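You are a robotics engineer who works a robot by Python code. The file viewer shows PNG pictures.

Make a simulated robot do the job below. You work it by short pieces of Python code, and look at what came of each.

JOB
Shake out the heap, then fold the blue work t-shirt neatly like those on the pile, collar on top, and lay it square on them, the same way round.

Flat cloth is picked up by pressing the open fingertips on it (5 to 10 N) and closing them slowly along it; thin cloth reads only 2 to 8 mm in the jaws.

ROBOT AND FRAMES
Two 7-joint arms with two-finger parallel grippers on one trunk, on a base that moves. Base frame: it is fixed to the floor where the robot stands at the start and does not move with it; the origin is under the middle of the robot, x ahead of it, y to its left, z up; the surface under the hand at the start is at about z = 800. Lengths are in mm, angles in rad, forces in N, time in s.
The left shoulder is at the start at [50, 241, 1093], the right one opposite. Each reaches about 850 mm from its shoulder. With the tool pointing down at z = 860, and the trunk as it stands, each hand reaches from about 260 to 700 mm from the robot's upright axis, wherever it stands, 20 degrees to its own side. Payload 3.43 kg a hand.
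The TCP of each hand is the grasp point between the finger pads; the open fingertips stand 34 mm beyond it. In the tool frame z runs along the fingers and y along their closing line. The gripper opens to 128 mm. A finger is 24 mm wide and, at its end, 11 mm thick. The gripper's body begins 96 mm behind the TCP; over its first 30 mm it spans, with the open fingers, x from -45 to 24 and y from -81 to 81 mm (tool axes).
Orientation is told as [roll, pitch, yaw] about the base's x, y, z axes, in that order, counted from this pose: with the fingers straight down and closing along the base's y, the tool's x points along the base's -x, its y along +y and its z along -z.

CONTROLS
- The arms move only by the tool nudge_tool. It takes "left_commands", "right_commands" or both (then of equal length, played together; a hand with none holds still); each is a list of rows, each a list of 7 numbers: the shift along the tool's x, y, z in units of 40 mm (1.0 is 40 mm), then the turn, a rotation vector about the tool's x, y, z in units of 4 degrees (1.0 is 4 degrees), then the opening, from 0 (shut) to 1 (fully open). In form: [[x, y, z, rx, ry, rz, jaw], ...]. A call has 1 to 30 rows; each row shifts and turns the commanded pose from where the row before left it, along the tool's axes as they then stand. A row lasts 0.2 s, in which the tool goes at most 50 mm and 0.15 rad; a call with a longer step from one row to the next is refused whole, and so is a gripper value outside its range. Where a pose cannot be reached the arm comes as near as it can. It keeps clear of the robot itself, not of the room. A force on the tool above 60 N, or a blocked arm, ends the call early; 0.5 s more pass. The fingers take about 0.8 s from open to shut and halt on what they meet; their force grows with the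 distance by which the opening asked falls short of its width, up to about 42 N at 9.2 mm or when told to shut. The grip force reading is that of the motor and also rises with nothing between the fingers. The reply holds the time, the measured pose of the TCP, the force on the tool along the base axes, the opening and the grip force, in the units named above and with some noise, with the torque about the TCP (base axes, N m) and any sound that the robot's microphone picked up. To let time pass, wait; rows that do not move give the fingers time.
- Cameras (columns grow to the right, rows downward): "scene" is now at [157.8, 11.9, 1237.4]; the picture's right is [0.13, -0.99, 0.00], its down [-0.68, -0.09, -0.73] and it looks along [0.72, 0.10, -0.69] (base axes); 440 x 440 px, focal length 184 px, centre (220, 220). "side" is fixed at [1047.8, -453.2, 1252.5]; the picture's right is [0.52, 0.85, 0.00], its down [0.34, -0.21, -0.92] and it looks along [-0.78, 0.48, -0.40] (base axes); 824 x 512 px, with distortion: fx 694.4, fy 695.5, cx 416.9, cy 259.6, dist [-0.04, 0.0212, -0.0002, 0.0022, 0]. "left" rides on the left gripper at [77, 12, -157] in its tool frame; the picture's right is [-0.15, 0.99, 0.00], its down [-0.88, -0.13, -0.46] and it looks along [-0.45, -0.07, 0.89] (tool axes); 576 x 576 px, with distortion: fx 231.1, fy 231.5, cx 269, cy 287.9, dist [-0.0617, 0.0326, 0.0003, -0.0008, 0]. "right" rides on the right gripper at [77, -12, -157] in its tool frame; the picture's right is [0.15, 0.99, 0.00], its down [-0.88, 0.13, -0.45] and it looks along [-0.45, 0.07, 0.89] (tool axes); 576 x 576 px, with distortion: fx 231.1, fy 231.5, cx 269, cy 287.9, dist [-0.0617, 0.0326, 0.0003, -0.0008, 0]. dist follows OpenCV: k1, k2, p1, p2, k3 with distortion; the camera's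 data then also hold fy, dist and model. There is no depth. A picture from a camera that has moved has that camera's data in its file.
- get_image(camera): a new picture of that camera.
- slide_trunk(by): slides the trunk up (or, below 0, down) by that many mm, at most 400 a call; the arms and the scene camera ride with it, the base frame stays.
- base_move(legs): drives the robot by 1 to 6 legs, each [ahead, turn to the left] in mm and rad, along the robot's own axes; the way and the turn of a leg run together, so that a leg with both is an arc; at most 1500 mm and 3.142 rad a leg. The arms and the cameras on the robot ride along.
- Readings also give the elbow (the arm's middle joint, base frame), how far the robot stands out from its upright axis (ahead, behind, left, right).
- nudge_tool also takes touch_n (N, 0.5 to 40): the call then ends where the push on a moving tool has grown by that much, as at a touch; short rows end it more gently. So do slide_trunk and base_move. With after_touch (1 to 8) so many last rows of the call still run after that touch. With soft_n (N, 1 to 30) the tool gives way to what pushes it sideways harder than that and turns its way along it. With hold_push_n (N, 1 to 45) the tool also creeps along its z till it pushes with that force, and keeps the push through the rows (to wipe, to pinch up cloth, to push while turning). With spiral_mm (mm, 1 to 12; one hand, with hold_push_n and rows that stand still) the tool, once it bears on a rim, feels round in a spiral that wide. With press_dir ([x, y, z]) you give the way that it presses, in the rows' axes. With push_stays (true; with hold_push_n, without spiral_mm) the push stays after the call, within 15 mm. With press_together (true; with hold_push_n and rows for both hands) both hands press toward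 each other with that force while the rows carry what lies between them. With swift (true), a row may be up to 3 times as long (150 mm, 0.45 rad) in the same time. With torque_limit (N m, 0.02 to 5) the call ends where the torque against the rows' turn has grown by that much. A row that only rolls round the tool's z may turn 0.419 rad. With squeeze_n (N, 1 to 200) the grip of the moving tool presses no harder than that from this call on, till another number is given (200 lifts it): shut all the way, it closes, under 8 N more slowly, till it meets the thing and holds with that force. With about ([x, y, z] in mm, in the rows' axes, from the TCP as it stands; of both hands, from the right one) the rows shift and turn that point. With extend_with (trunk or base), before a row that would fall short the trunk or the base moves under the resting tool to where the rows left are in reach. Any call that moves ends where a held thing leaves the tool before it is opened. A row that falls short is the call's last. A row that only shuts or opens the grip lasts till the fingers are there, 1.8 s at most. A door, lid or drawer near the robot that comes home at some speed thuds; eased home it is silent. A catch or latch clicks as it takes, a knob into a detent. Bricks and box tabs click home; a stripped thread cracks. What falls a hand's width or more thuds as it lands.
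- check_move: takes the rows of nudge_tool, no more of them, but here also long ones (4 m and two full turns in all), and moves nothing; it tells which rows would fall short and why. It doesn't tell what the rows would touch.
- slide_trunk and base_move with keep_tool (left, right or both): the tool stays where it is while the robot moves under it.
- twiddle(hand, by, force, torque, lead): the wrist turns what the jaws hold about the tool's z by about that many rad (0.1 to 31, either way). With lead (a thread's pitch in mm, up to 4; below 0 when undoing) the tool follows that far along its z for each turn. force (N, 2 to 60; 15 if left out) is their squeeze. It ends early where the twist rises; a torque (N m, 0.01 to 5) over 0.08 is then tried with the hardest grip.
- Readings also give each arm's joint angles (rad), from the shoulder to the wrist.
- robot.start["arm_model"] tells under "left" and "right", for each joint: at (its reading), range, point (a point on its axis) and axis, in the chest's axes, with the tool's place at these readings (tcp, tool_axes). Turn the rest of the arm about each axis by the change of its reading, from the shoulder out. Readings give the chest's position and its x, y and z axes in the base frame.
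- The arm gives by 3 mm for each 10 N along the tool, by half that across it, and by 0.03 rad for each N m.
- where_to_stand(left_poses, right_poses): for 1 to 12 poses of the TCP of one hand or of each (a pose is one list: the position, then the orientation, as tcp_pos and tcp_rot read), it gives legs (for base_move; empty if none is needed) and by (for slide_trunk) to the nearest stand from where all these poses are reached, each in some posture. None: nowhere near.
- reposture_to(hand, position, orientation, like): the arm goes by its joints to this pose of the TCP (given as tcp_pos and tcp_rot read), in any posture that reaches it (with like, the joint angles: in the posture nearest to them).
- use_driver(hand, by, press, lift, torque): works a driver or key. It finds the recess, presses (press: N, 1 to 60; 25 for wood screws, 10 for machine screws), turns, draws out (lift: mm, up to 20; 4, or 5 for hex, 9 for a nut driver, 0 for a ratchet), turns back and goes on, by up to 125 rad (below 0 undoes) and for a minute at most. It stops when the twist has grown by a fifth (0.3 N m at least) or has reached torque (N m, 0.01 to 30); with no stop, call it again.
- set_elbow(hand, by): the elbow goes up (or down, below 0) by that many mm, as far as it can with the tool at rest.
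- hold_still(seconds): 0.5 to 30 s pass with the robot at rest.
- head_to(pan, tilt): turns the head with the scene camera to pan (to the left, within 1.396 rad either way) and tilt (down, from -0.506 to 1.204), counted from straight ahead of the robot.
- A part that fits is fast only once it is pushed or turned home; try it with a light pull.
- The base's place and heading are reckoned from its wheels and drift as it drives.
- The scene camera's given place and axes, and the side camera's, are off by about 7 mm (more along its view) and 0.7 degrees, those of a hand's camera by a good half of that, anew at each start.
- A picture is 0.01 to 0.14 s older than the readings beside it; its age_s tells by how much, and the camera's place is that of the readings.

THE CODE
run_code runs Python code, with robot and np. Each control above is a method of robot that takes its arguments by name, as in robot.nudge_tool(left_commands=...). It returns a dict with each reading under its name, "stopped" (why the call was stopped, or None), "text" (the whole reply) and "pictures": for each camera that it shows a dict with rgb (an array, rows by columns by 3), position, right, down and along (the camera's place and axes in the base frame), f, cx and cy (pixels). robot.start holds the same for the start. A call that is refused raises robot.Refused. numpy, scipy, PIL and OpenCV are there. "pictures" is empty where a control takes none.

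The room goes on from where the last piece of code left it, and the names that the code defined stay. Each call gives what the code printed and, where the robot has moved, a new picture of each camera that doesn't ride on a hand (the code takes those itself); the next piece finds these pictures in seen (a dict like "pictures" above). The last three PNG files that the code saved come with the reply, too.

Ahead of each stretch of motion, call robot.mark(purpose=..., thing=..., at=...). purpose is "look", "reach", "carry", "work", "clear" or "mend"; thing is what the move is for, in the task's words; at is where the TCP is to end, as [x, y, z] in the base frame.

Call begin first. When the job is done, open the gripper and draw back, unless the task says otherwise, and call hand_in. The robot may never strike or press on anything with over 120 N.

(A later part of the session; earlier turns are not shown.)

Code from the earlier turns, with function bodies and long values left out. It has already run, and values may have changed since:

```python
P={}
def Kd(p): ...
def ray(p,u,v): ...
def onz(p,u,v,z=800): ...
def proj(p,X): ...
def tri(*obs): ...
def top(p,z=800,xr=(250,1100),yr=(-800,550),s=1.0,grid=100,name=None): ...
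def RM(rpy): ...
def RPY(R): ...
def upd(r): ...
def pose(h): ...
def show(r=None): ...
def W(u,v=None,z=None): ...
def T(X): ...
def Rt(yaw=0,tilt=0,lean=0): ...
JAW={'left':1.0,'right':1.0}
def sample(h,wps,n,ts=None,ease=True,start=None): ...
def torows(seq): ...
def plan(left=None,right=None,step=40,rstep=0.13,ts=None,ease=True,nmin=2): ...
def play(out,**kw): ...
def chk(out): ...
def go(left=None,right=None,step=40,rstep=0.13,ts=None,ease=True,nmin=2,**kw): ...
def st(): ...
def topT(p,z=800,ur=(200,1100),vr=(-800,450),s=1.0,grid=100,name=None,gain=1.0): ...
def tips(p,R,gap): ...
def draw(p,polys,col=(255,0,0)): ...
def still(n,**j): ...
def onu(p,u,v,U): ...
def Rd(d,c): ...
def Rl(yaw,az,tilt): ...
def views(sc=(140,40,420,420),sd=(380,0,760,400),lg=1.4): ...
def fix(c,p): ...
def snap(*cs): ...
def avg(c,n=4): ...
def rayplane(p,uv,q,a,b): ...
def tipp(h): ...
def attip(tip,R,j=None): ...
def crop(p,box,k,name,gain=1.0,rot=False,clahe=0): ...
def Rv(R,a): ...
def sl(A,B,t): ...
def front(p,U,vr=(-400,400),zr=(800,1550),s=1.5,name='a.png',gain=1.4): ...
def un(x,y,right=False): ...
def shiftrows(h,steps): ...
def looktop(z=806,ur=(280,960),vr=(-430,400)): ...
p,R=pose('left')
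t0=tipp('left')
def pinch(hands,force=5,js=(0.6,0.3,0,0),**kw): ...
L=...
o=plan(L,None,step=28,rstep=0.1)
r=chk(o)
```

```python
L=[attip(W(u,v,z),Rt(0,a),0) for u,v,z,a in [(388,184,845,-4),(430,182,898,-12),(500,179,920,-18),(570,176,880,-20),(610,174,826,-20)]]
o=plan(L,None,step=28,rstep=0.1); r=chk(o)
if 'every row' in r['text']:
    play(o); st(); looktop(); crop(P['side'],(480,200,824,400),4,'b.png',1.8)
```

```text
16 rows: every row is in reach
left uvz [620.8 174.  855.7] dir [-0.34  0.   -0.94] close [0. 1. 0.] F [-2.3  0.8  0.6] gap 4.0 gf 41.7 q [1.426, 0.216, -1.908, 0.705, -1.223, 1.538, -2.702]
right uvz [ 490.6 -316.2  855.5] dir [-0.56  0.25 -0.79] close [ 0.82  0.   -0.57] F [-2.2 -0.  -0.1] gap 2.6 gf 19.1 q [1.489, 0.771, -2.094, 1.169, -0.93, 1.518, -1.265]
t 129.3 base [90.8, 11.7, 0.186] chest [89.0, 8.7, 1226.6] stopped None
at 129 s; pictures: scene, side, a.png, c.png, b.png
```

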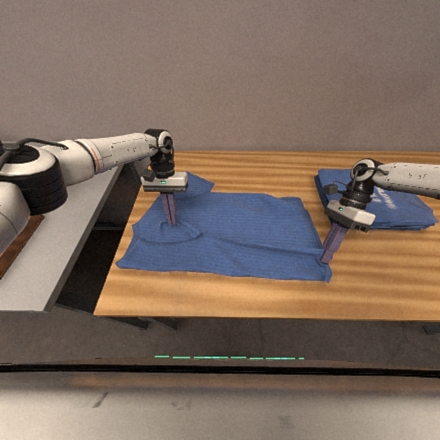

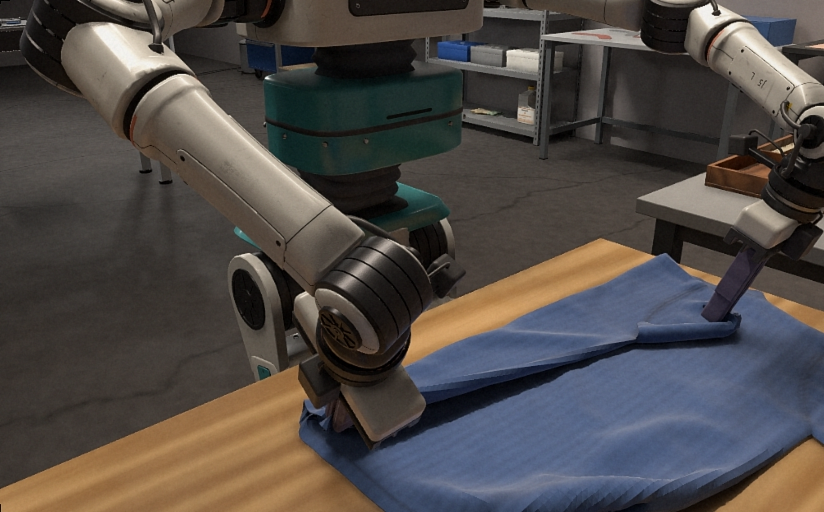

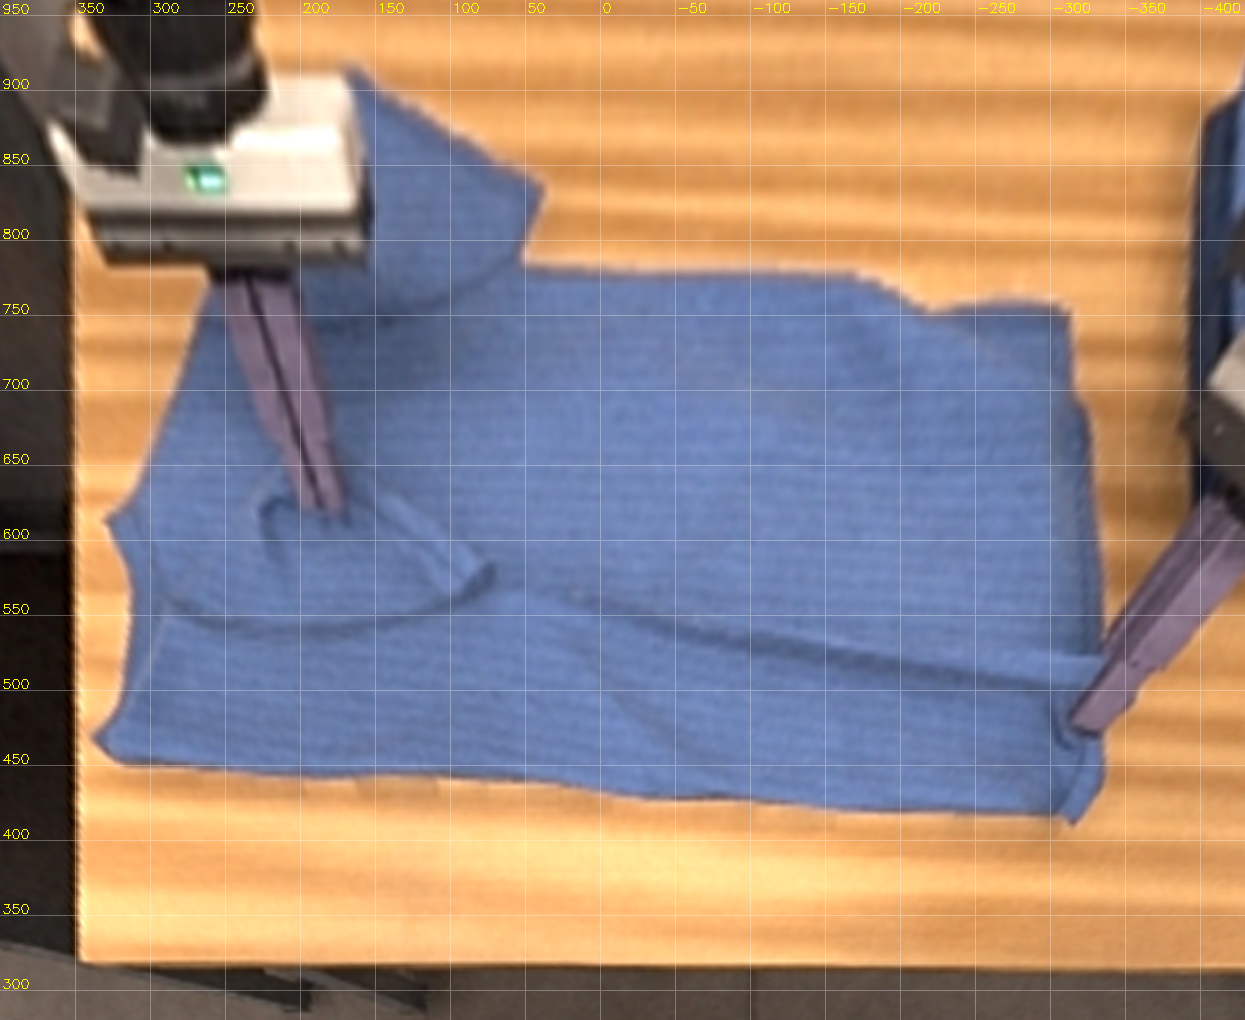

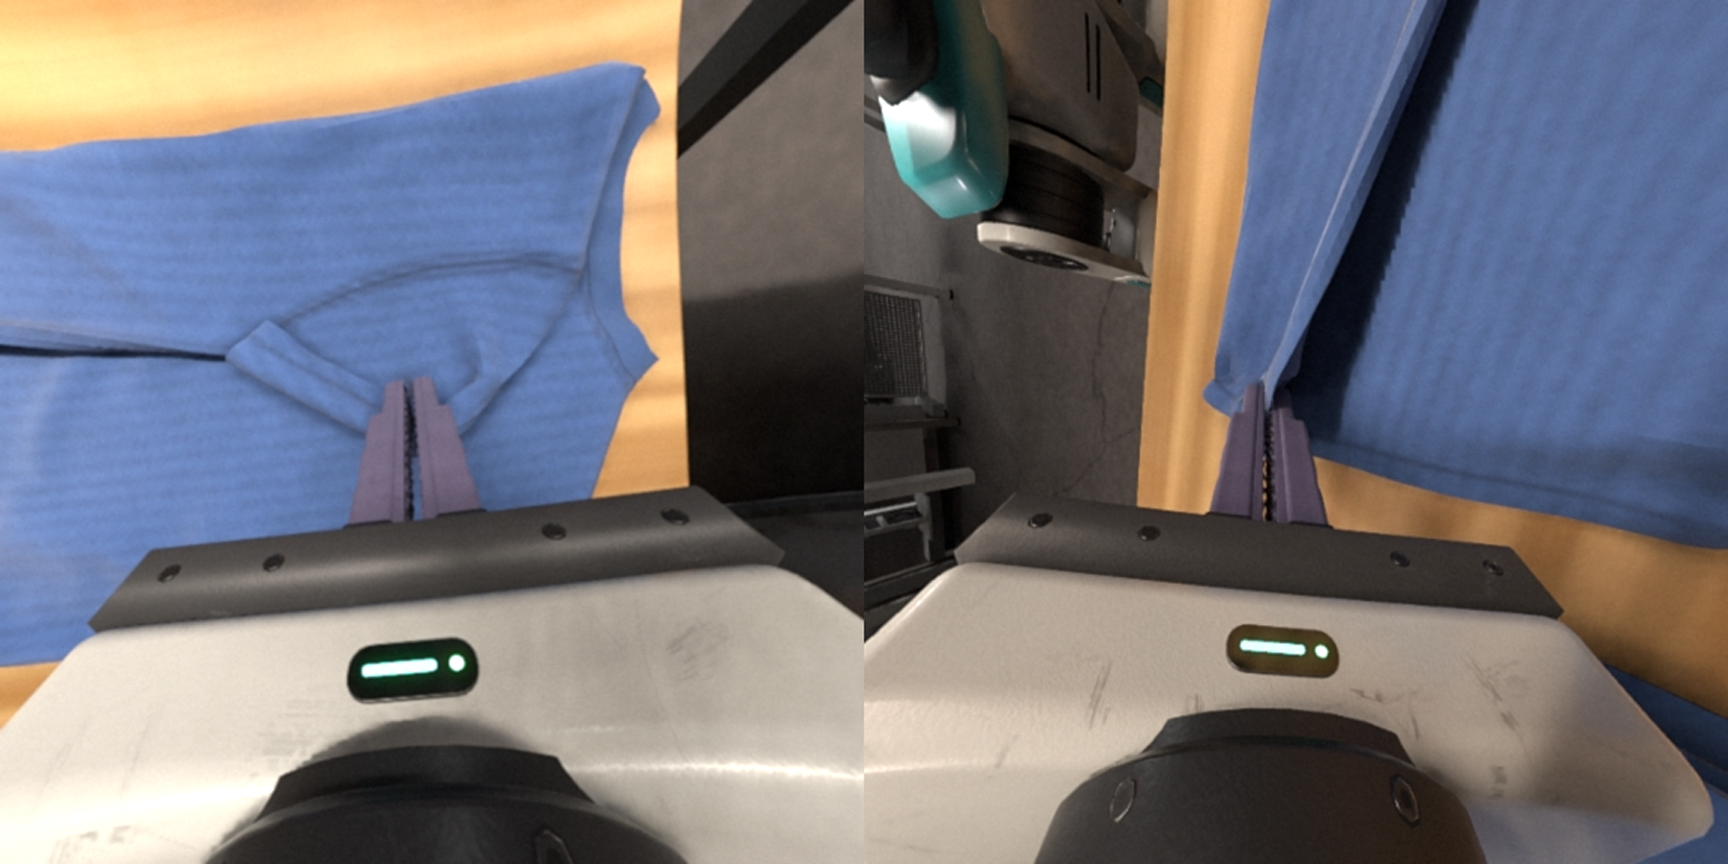

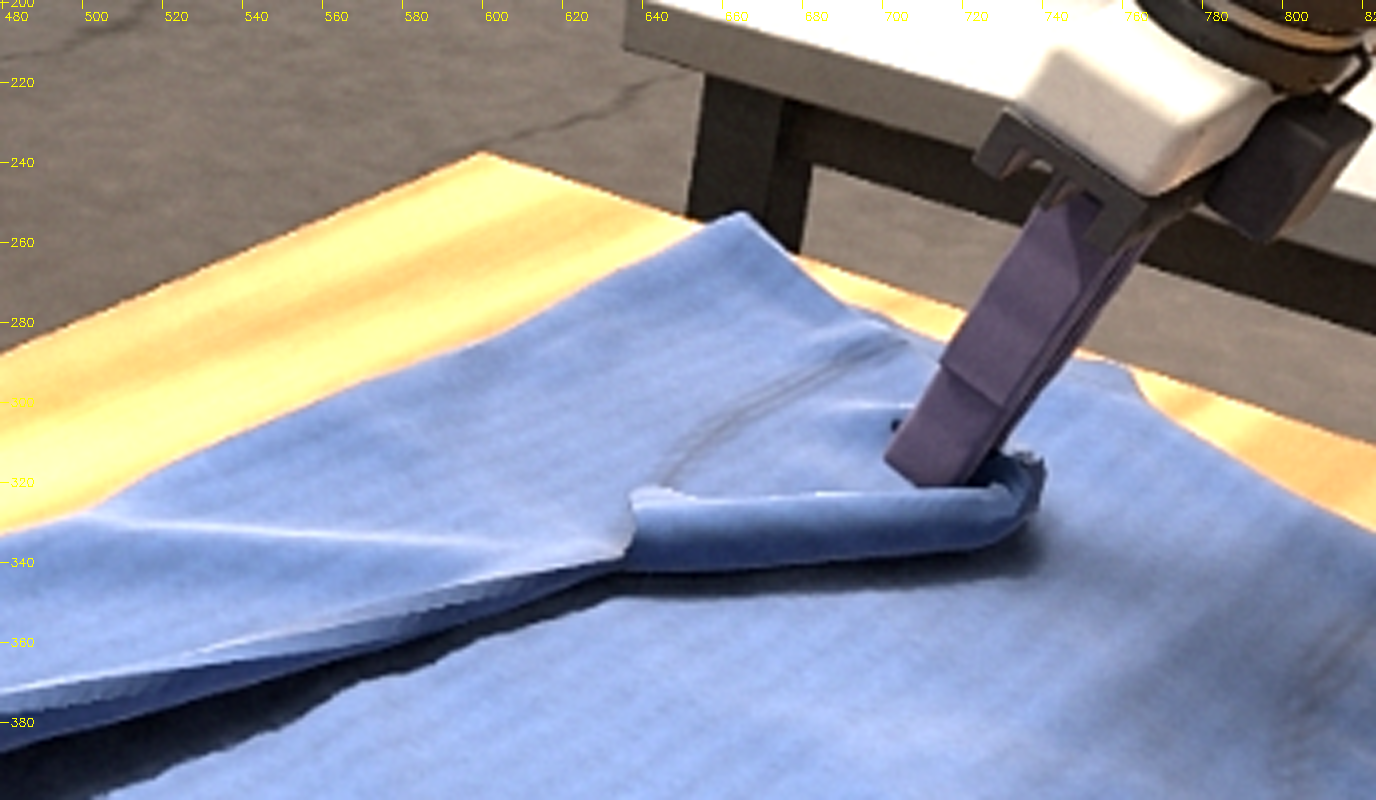

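```python
robot.mark(purpose='mend',thing='near fold of the t-shirt, back to its line',at=W(560,175,862).tolist())
L=[attip(W(u,v,z),Rt(0,a),0) for u,v,z,a in [(555,176,880,-24),(480,178,925,-32),(440,178,932,-38),(490,177,895,-40),(538,175,838,-40)]]
o=plan(L,None,step=28,rstep=0.1); r=chk(o)
if 'every row' in r['text']:
    play(o); st(); looktop(); crop(P['side'],(480,200,824,400),4,'b.png',1.8)
```

```text
18 rows: every row is in reach
left uvz [559.4 175.2 864.5] dir [-0.65 -0.01 -0.76] close [-0.01  1.   -0.  ] F [-2.2  0.1 -1.4] gap 4.0 gf 41.9 q [1.342, 0.086, -1.946, 0.41, -1.082, 1.878, -2.833]
right uvz [ 490.6 -316.2  855.5] dir [-0.56  0.25 -0.79] close [ 0.82  0.   -0.57] F [-1.6 -0.  -0.4] gap 2.6 gf 19.3 q [1.494, 0.775, -2.094, 1.175, -0.93, 1.522, -1.262]
t 133.3 base [90.8, 11.7, 0.186] chest [89.0, 8.7, 1224.0] stopped None
at 133 s; pictures: scene, side, a.png, c.png, b.png
```

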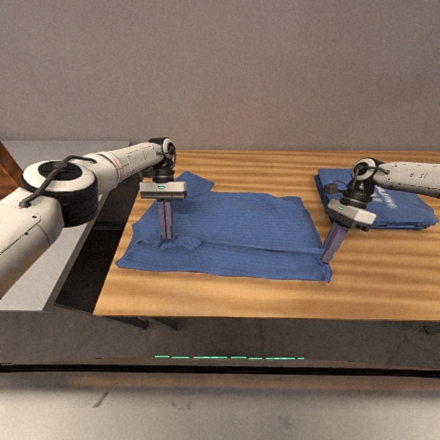

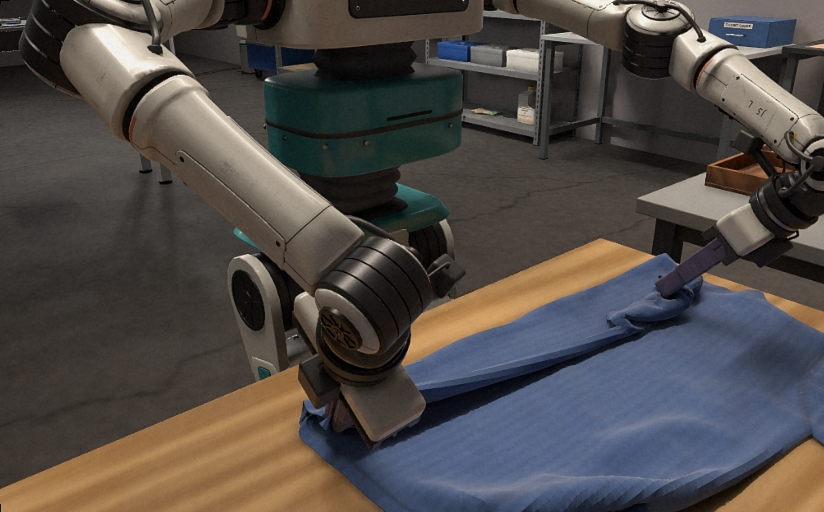

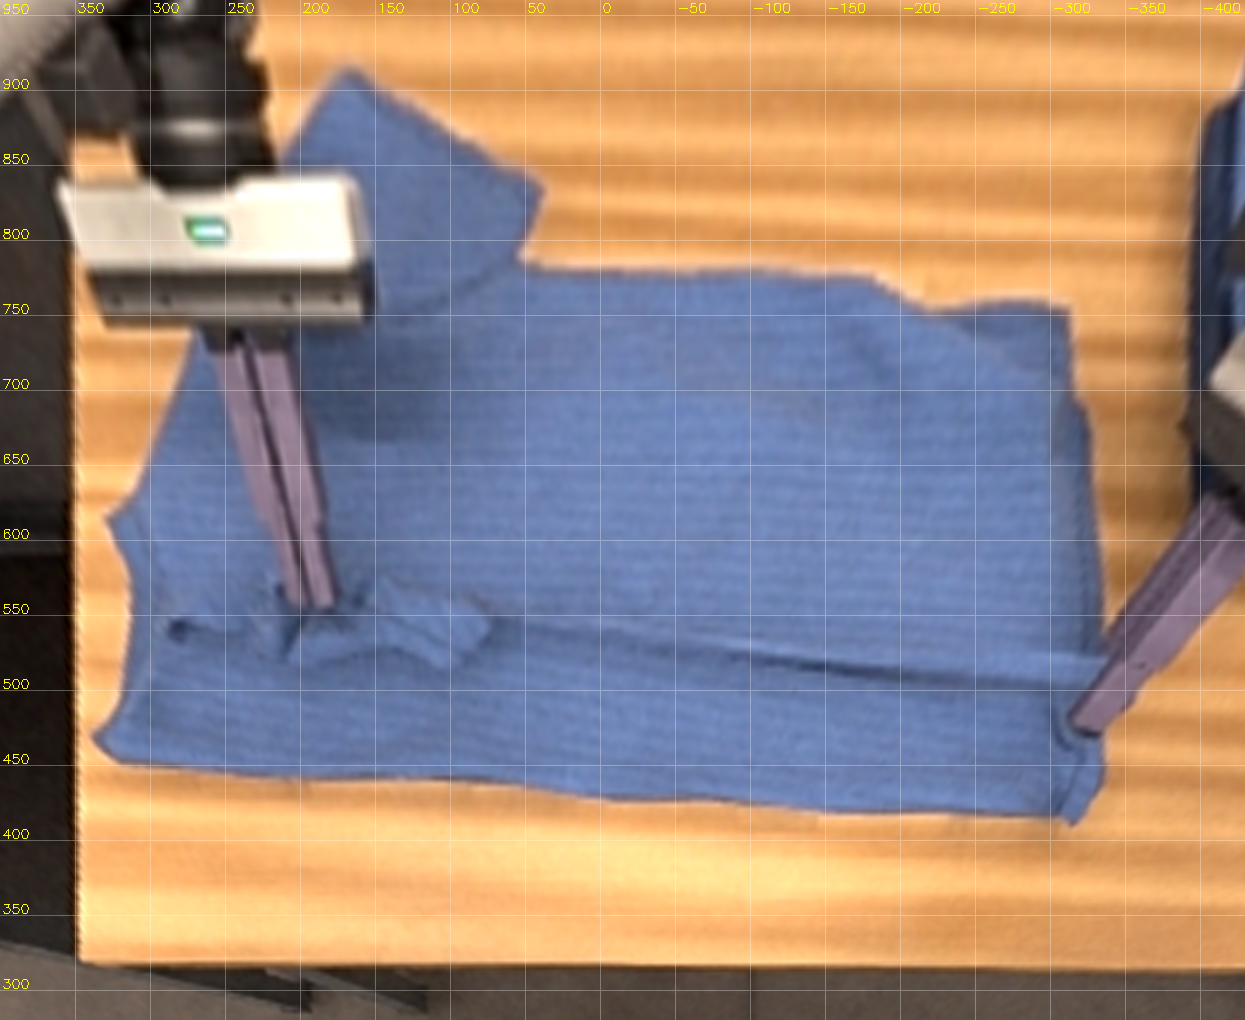

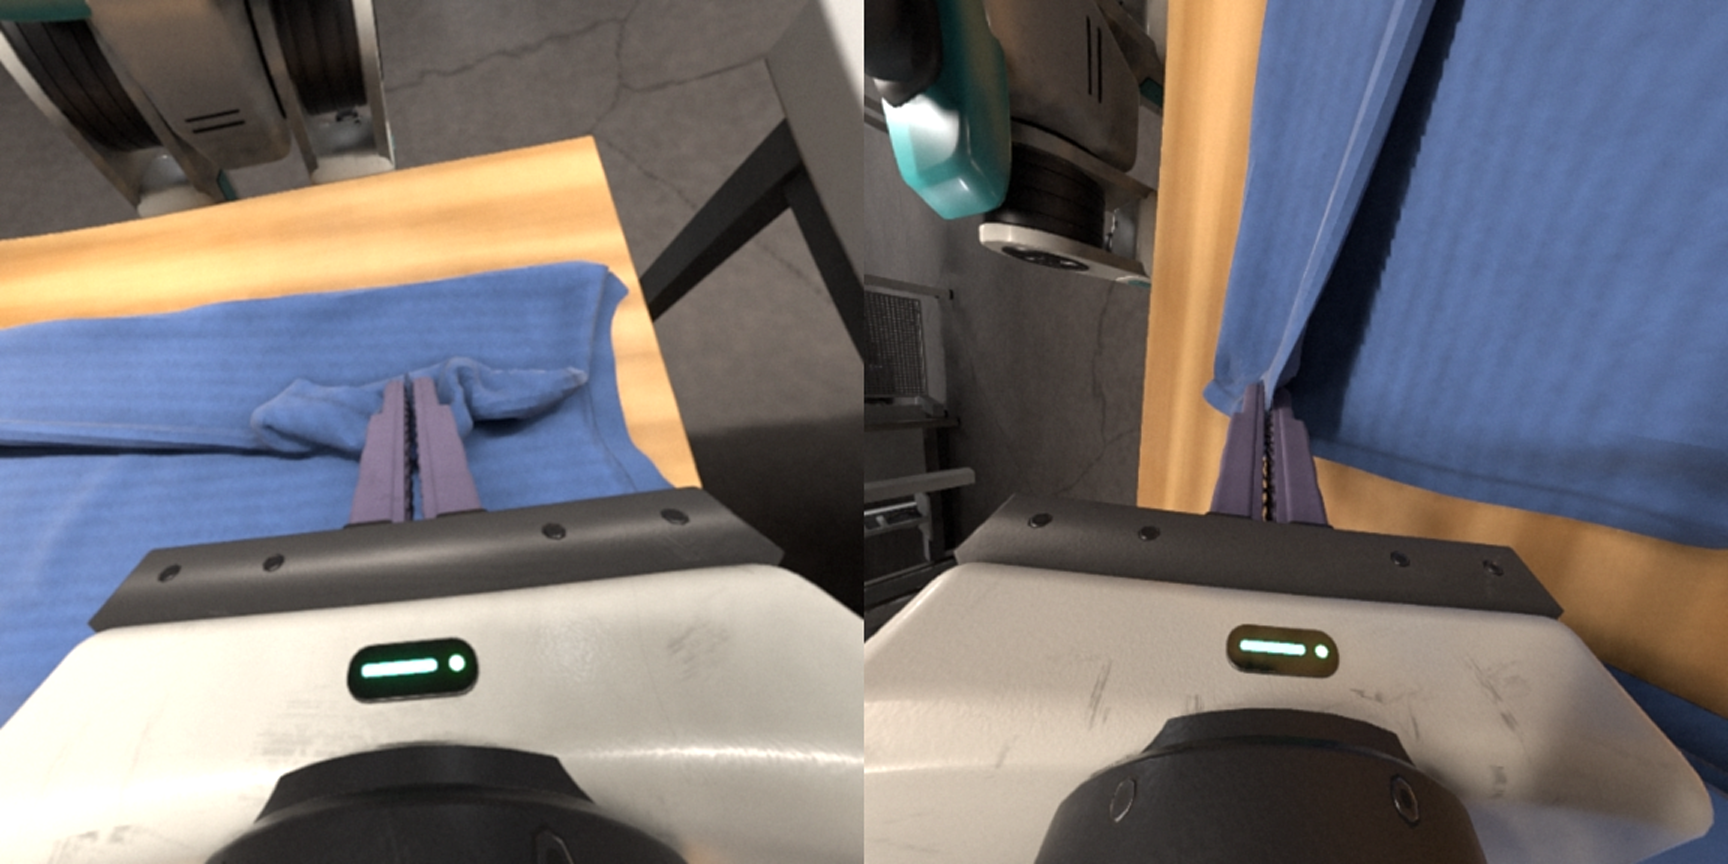

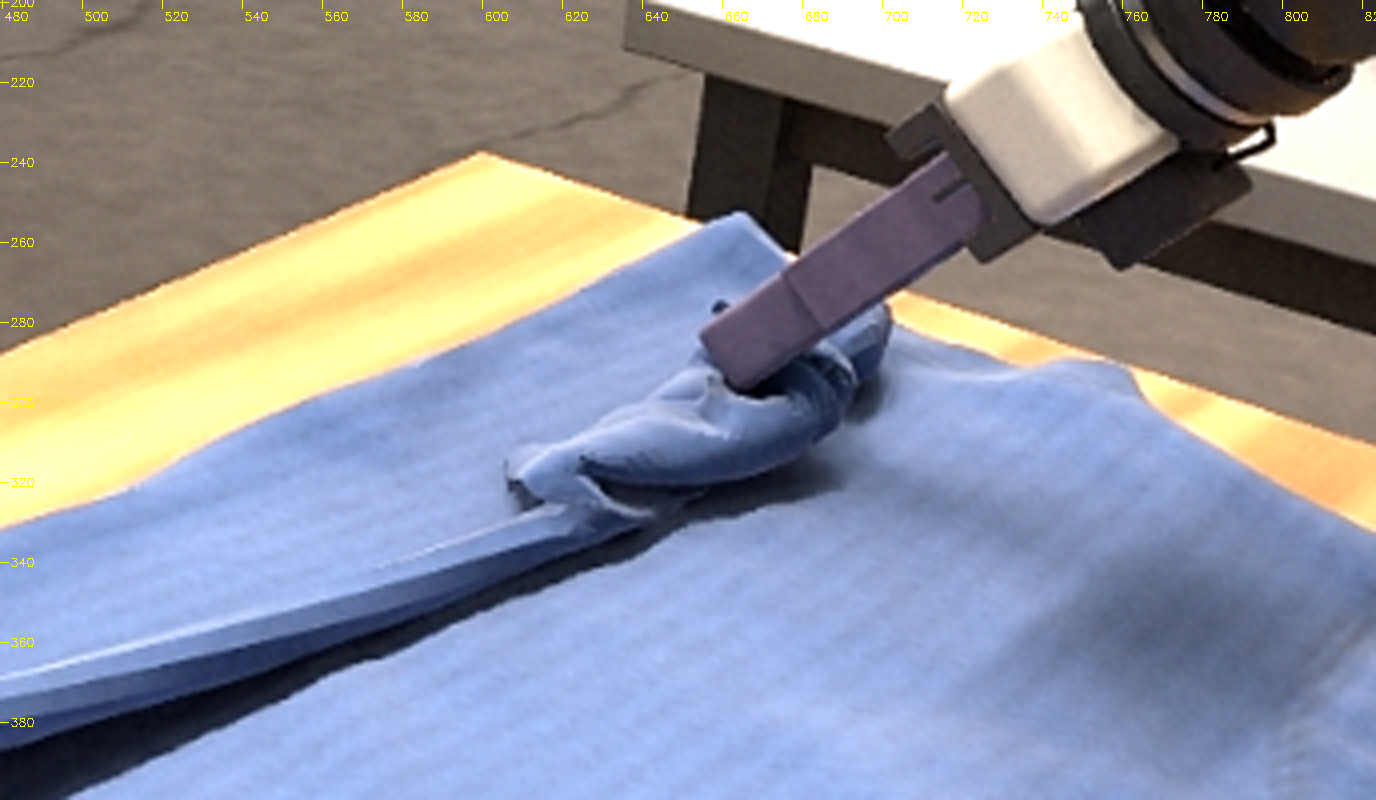

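```python
L=[attip(W(u,v,z),Rt(0,a),0) for u,v,z,a in [(505,177,930,-40),(435,180,997,-42),(380,180,1000,-44)]]
o=plan(L,None,step=28,rstep=0.1); r=chk(o)
if 'every row' in r['text']:
    play(o); st(); looktop(); crop(P['side'],(480,100,824,400),3.5,'b.png',1.8)
```

```text
13 rows: every row is in reach
left uvz [ 403.7  179.7 1023.8] dir [-0.69  0.01 -0.72] close [0.   1.   0.01] F [ 0.4  2.7 -0.1] gap 4.0 gf 42.1 q [1.719, 0.667, -1.871, 1.693, -0.848, 1.789, -2.15]
right uvz [ 490.5 -316.1  855.4] dir [-0.56  0.25 -0.79] close [ 0.82  0.   -0.57] F [-1.5  0.2  0.4] gap 2.6 gf 18.9 q [1.489, 0.771, -2.094, 1.169, -0.93, 1.518, -1.265]
t 136.3 base [90.8, 11.7, 0.186] chest [89.0, 8.7, 1226.0] stopped None
at 137 s; pictures: scene, side, a.png, c.png, b.png
```

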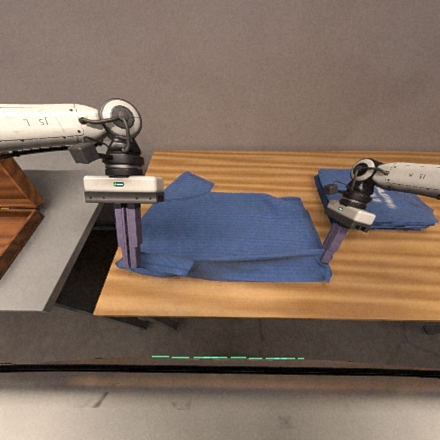

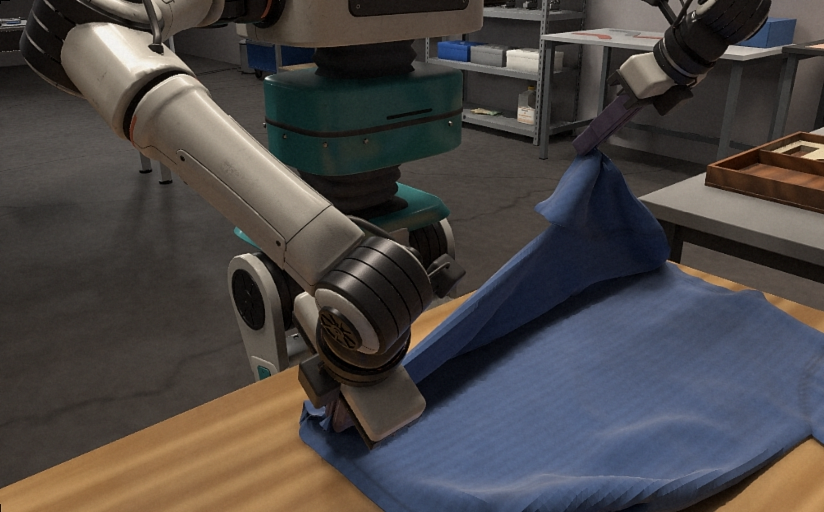

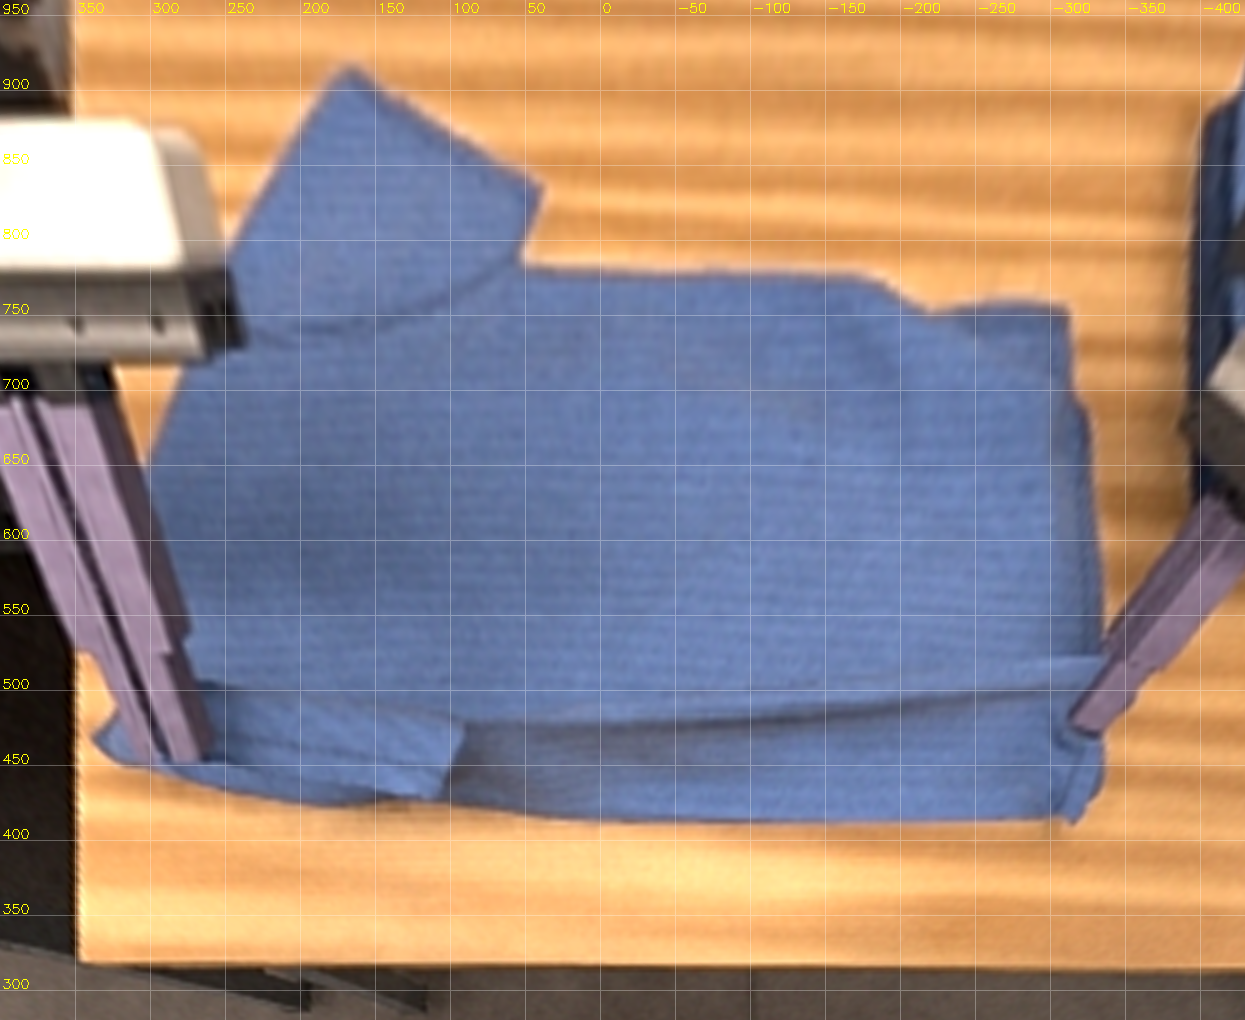

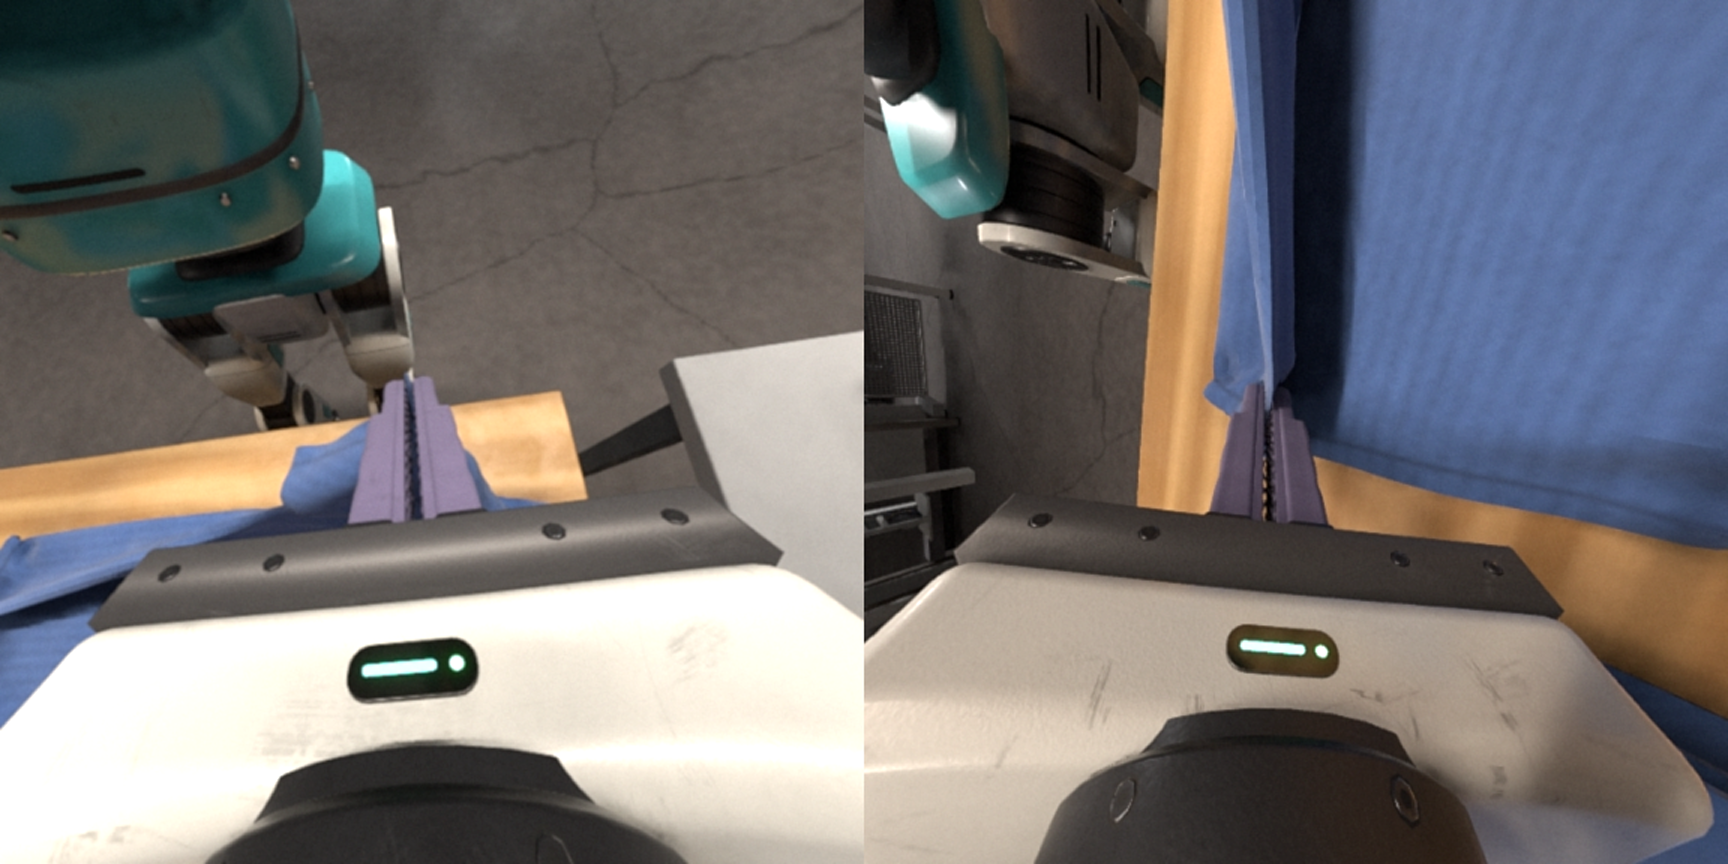

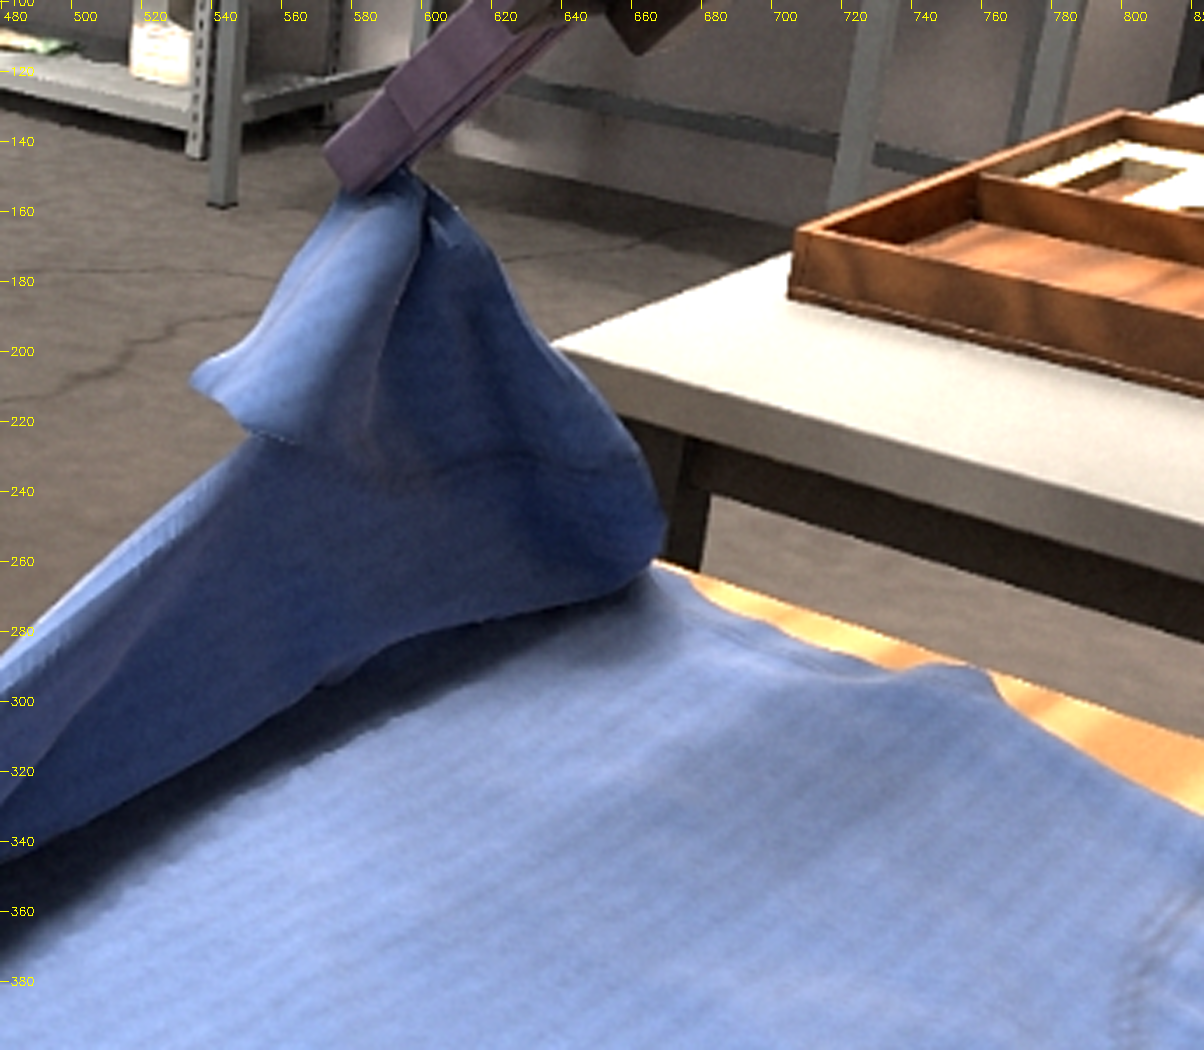

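```python
L=[attip(W(u,v,z),Rt(0,a),0) for u,v,z,a in [(325,180,988,-42),(282,182,958,-38)]]
o=plan(L,None,step=24,rstep=0.1); r=chk(o)
if 'every row' in r['text']:
    play(o); st(); looktop(); crop(P['side'],(440,100,784,400),3.5,'b.png',1.8)
```

```text
6 rows: every row is in reach
left uvz [303.1 181.2 984.7] dir [-0.62 -0.   -0.79] close [-0.  1.  0.] F [-0.4  2.3 -2.6] gap 4.0 gf 42.1 q [1.707, 0.845, -1.932, 2.166, -1.002, 1.518, -1.939]
right uvz [ 490.6 -316.   855.3] dir [-0.56  0.25 -0.79] close [ 0.82  0.   -0.58] F [-2.   0.4  0.4] gap 2.6 gf 19.2 q [1.485, 0.77, -2.094, 1.166, -0.93, 1.517, -1.267]
t 138.4 base [90.8, 11.7, 0.186] chest [89.1, 8.7, 1227.6] stopped None
at 139 s; pictures: scene, side, a.png, c.png, b.png
```

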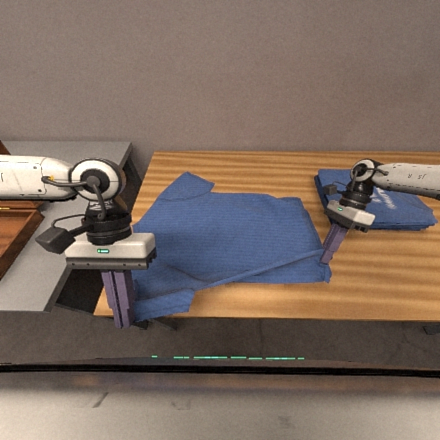

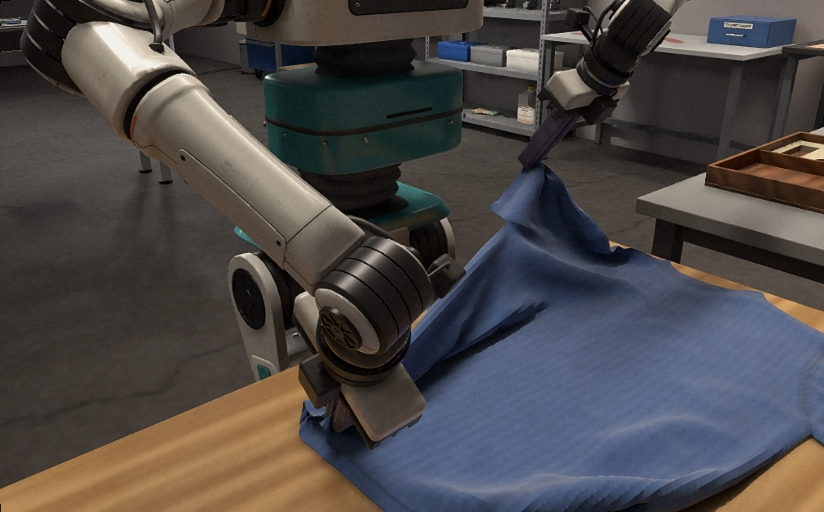

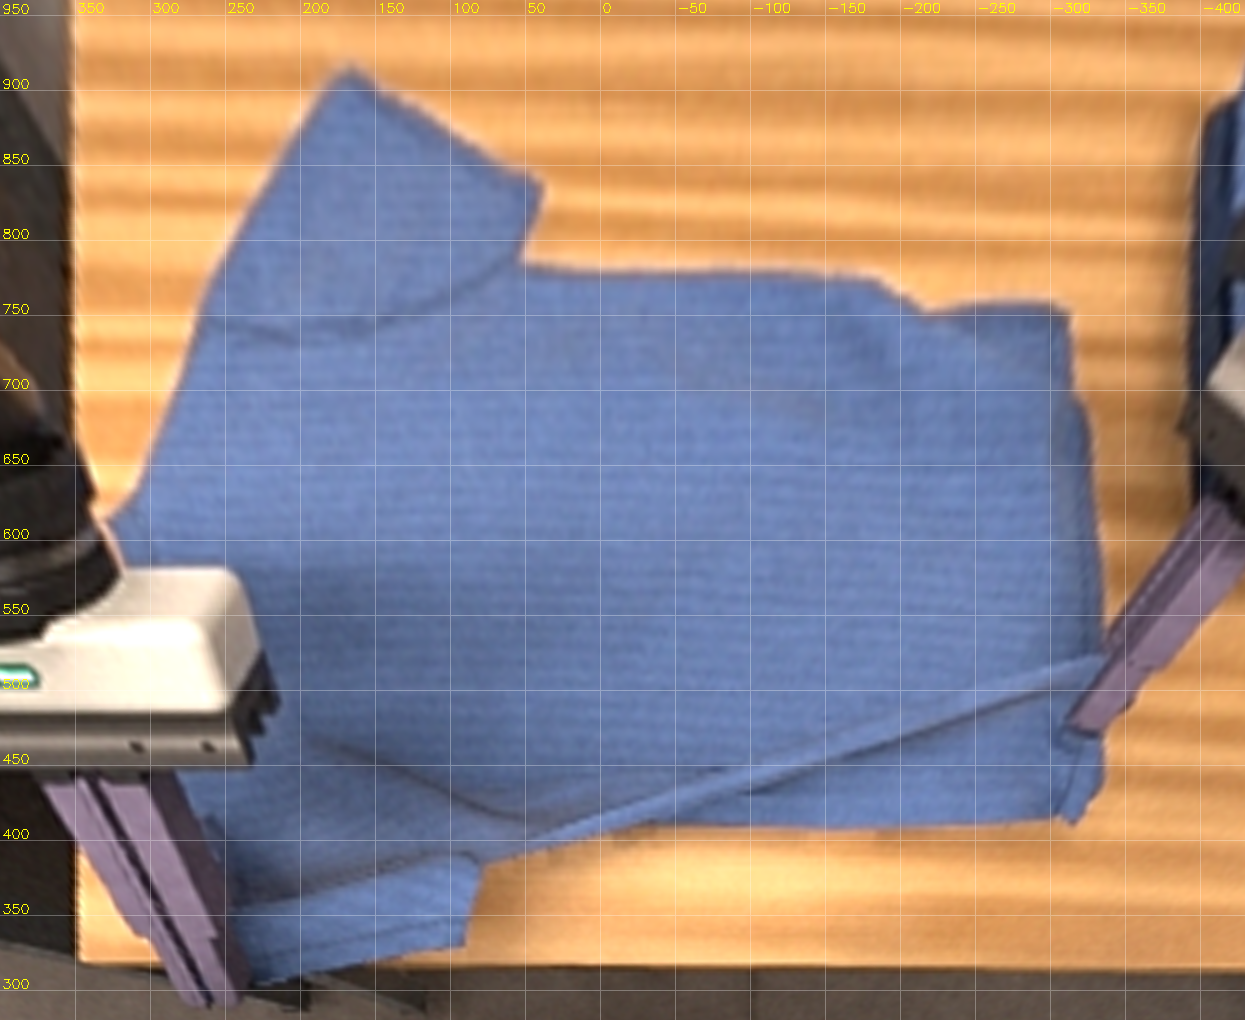

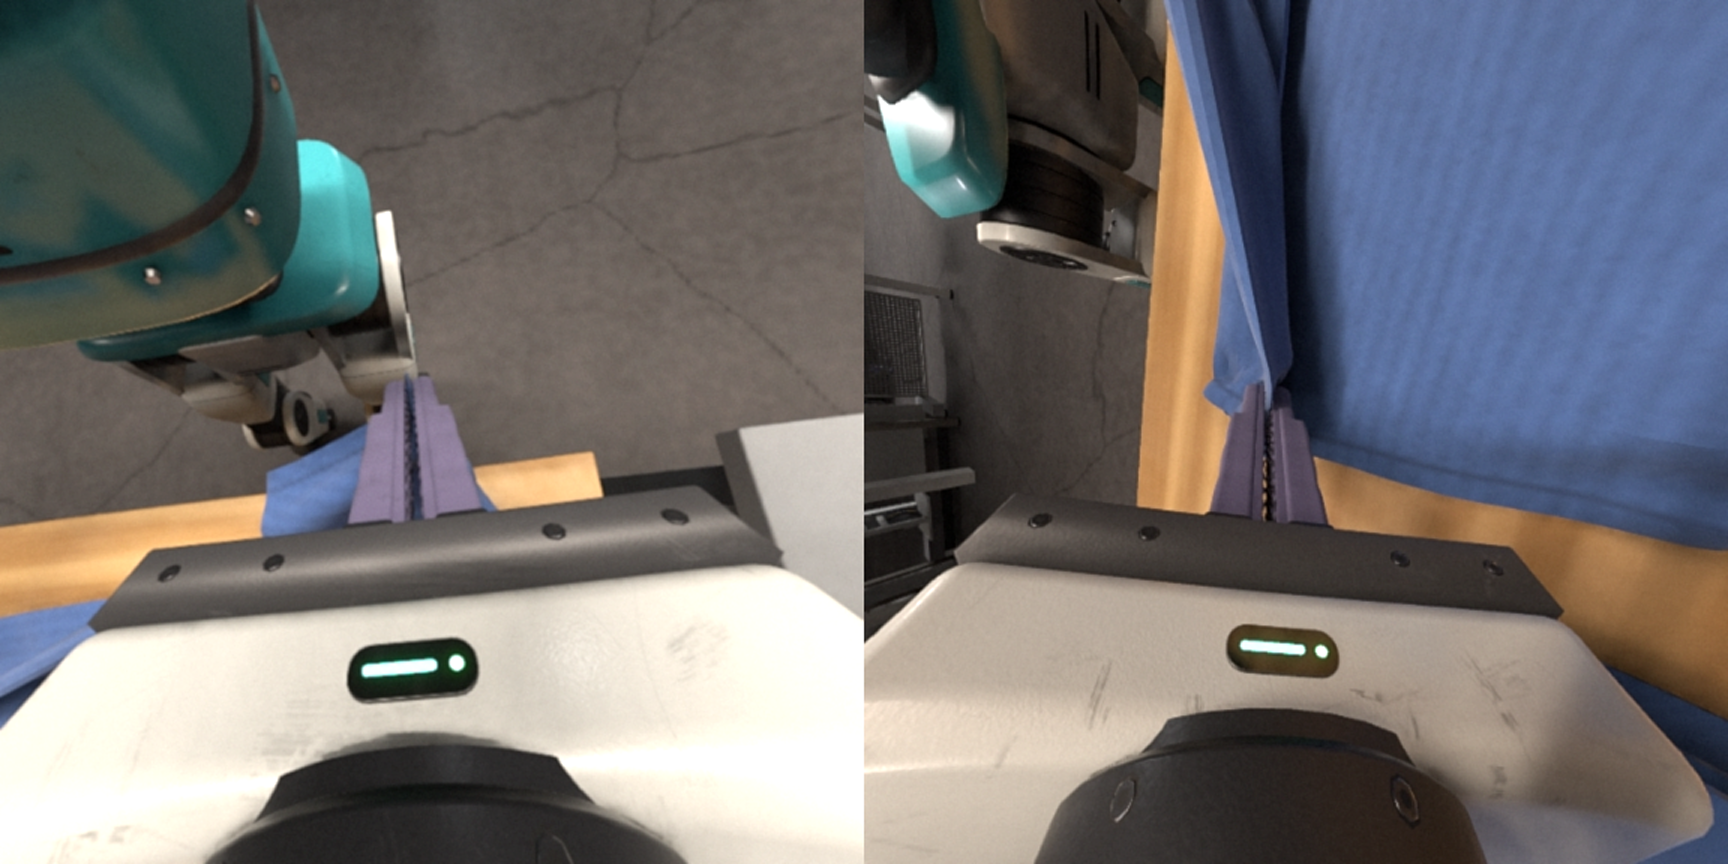

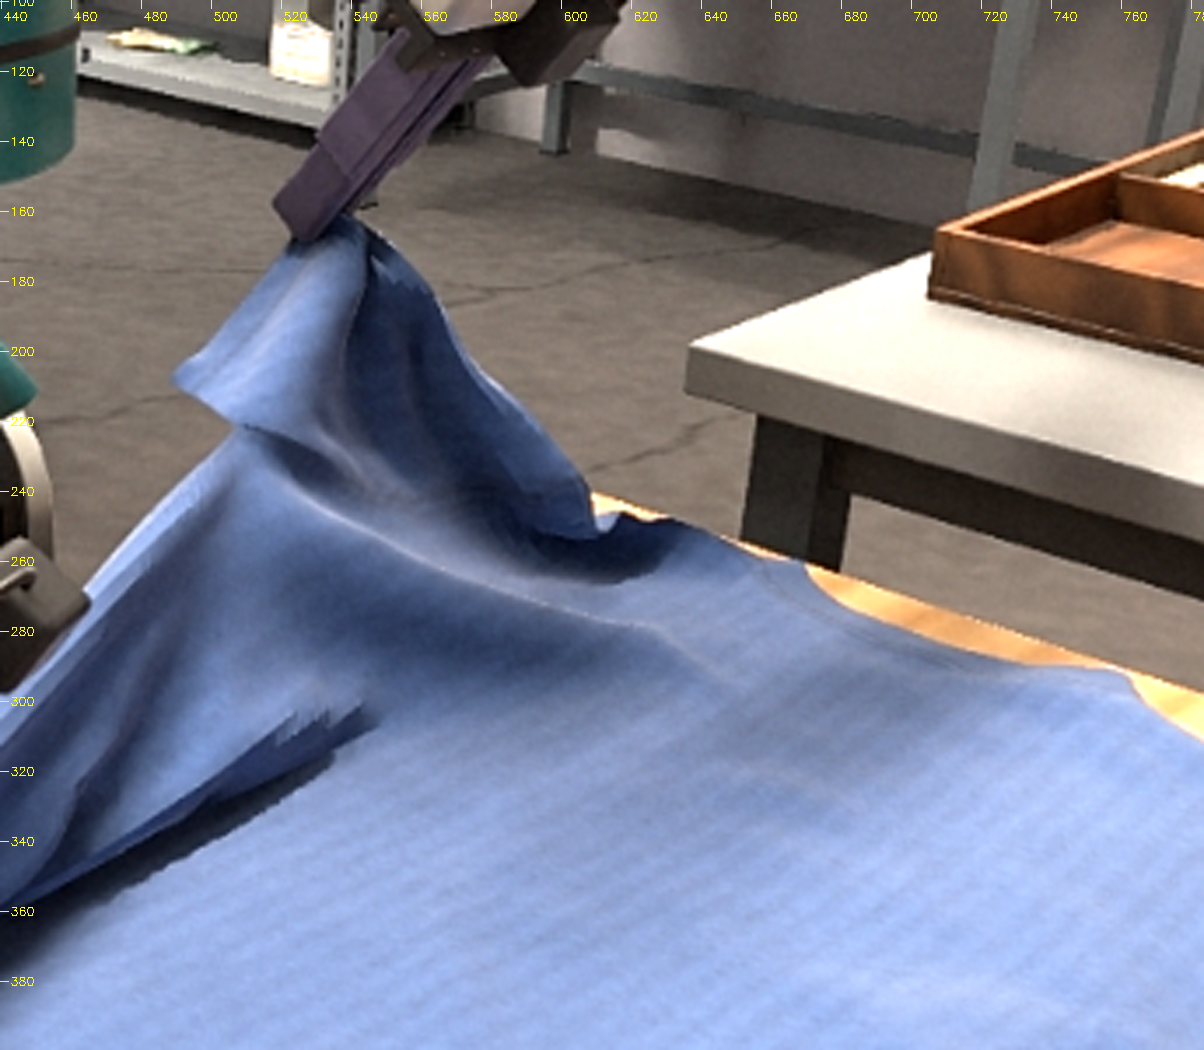

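```python
robot.mark(purpose='work',thing='fold the near side and sleeve in',at=W(558,175,866).tolist())
L=[attip(W(u,v,z),Rt(0,a),0) for u,v,z,a in [(370,180,950,-42),(465,178,908,-42),(536,176,840,-40)]]
o=plan(L,None,step=28,rstep=0.1); r=chk(o)
if 'every row' in r['text']:
    play(o); st(); looktop(); crop(P['side'],(480,200,824,400),4,'b.png',1.8)
```

```text
14 rows: every row is in reach
left uvz [558.1 176.2 866.9] dir [-0.64  0.   -0.77] close [-0.  1.  0.] F [-2.6  1.7 -1.2] gap 4.0 gf 42.3 q [1.354, 0.115, -1.936, 0.478, -1.089, 1.864, -2.801]
right uvz [ 490.6 -316.2  855.4] dir [-0.56  0.25 -0.79] close [ 0.82  0.   -0.57] F [-1.6  0.9  0.2] gap 2.6 gf 18.2 q [1.494, 0.773, -2.094, 1.173, -0.93, 1.52, -1.264]
t 142.1 base [90.8, 11.7, 0.186] chest [89.0, 8.6, 1224.5] stopped None
at 142 s; pictures: scene, side, a.png, c.png, b.png
```

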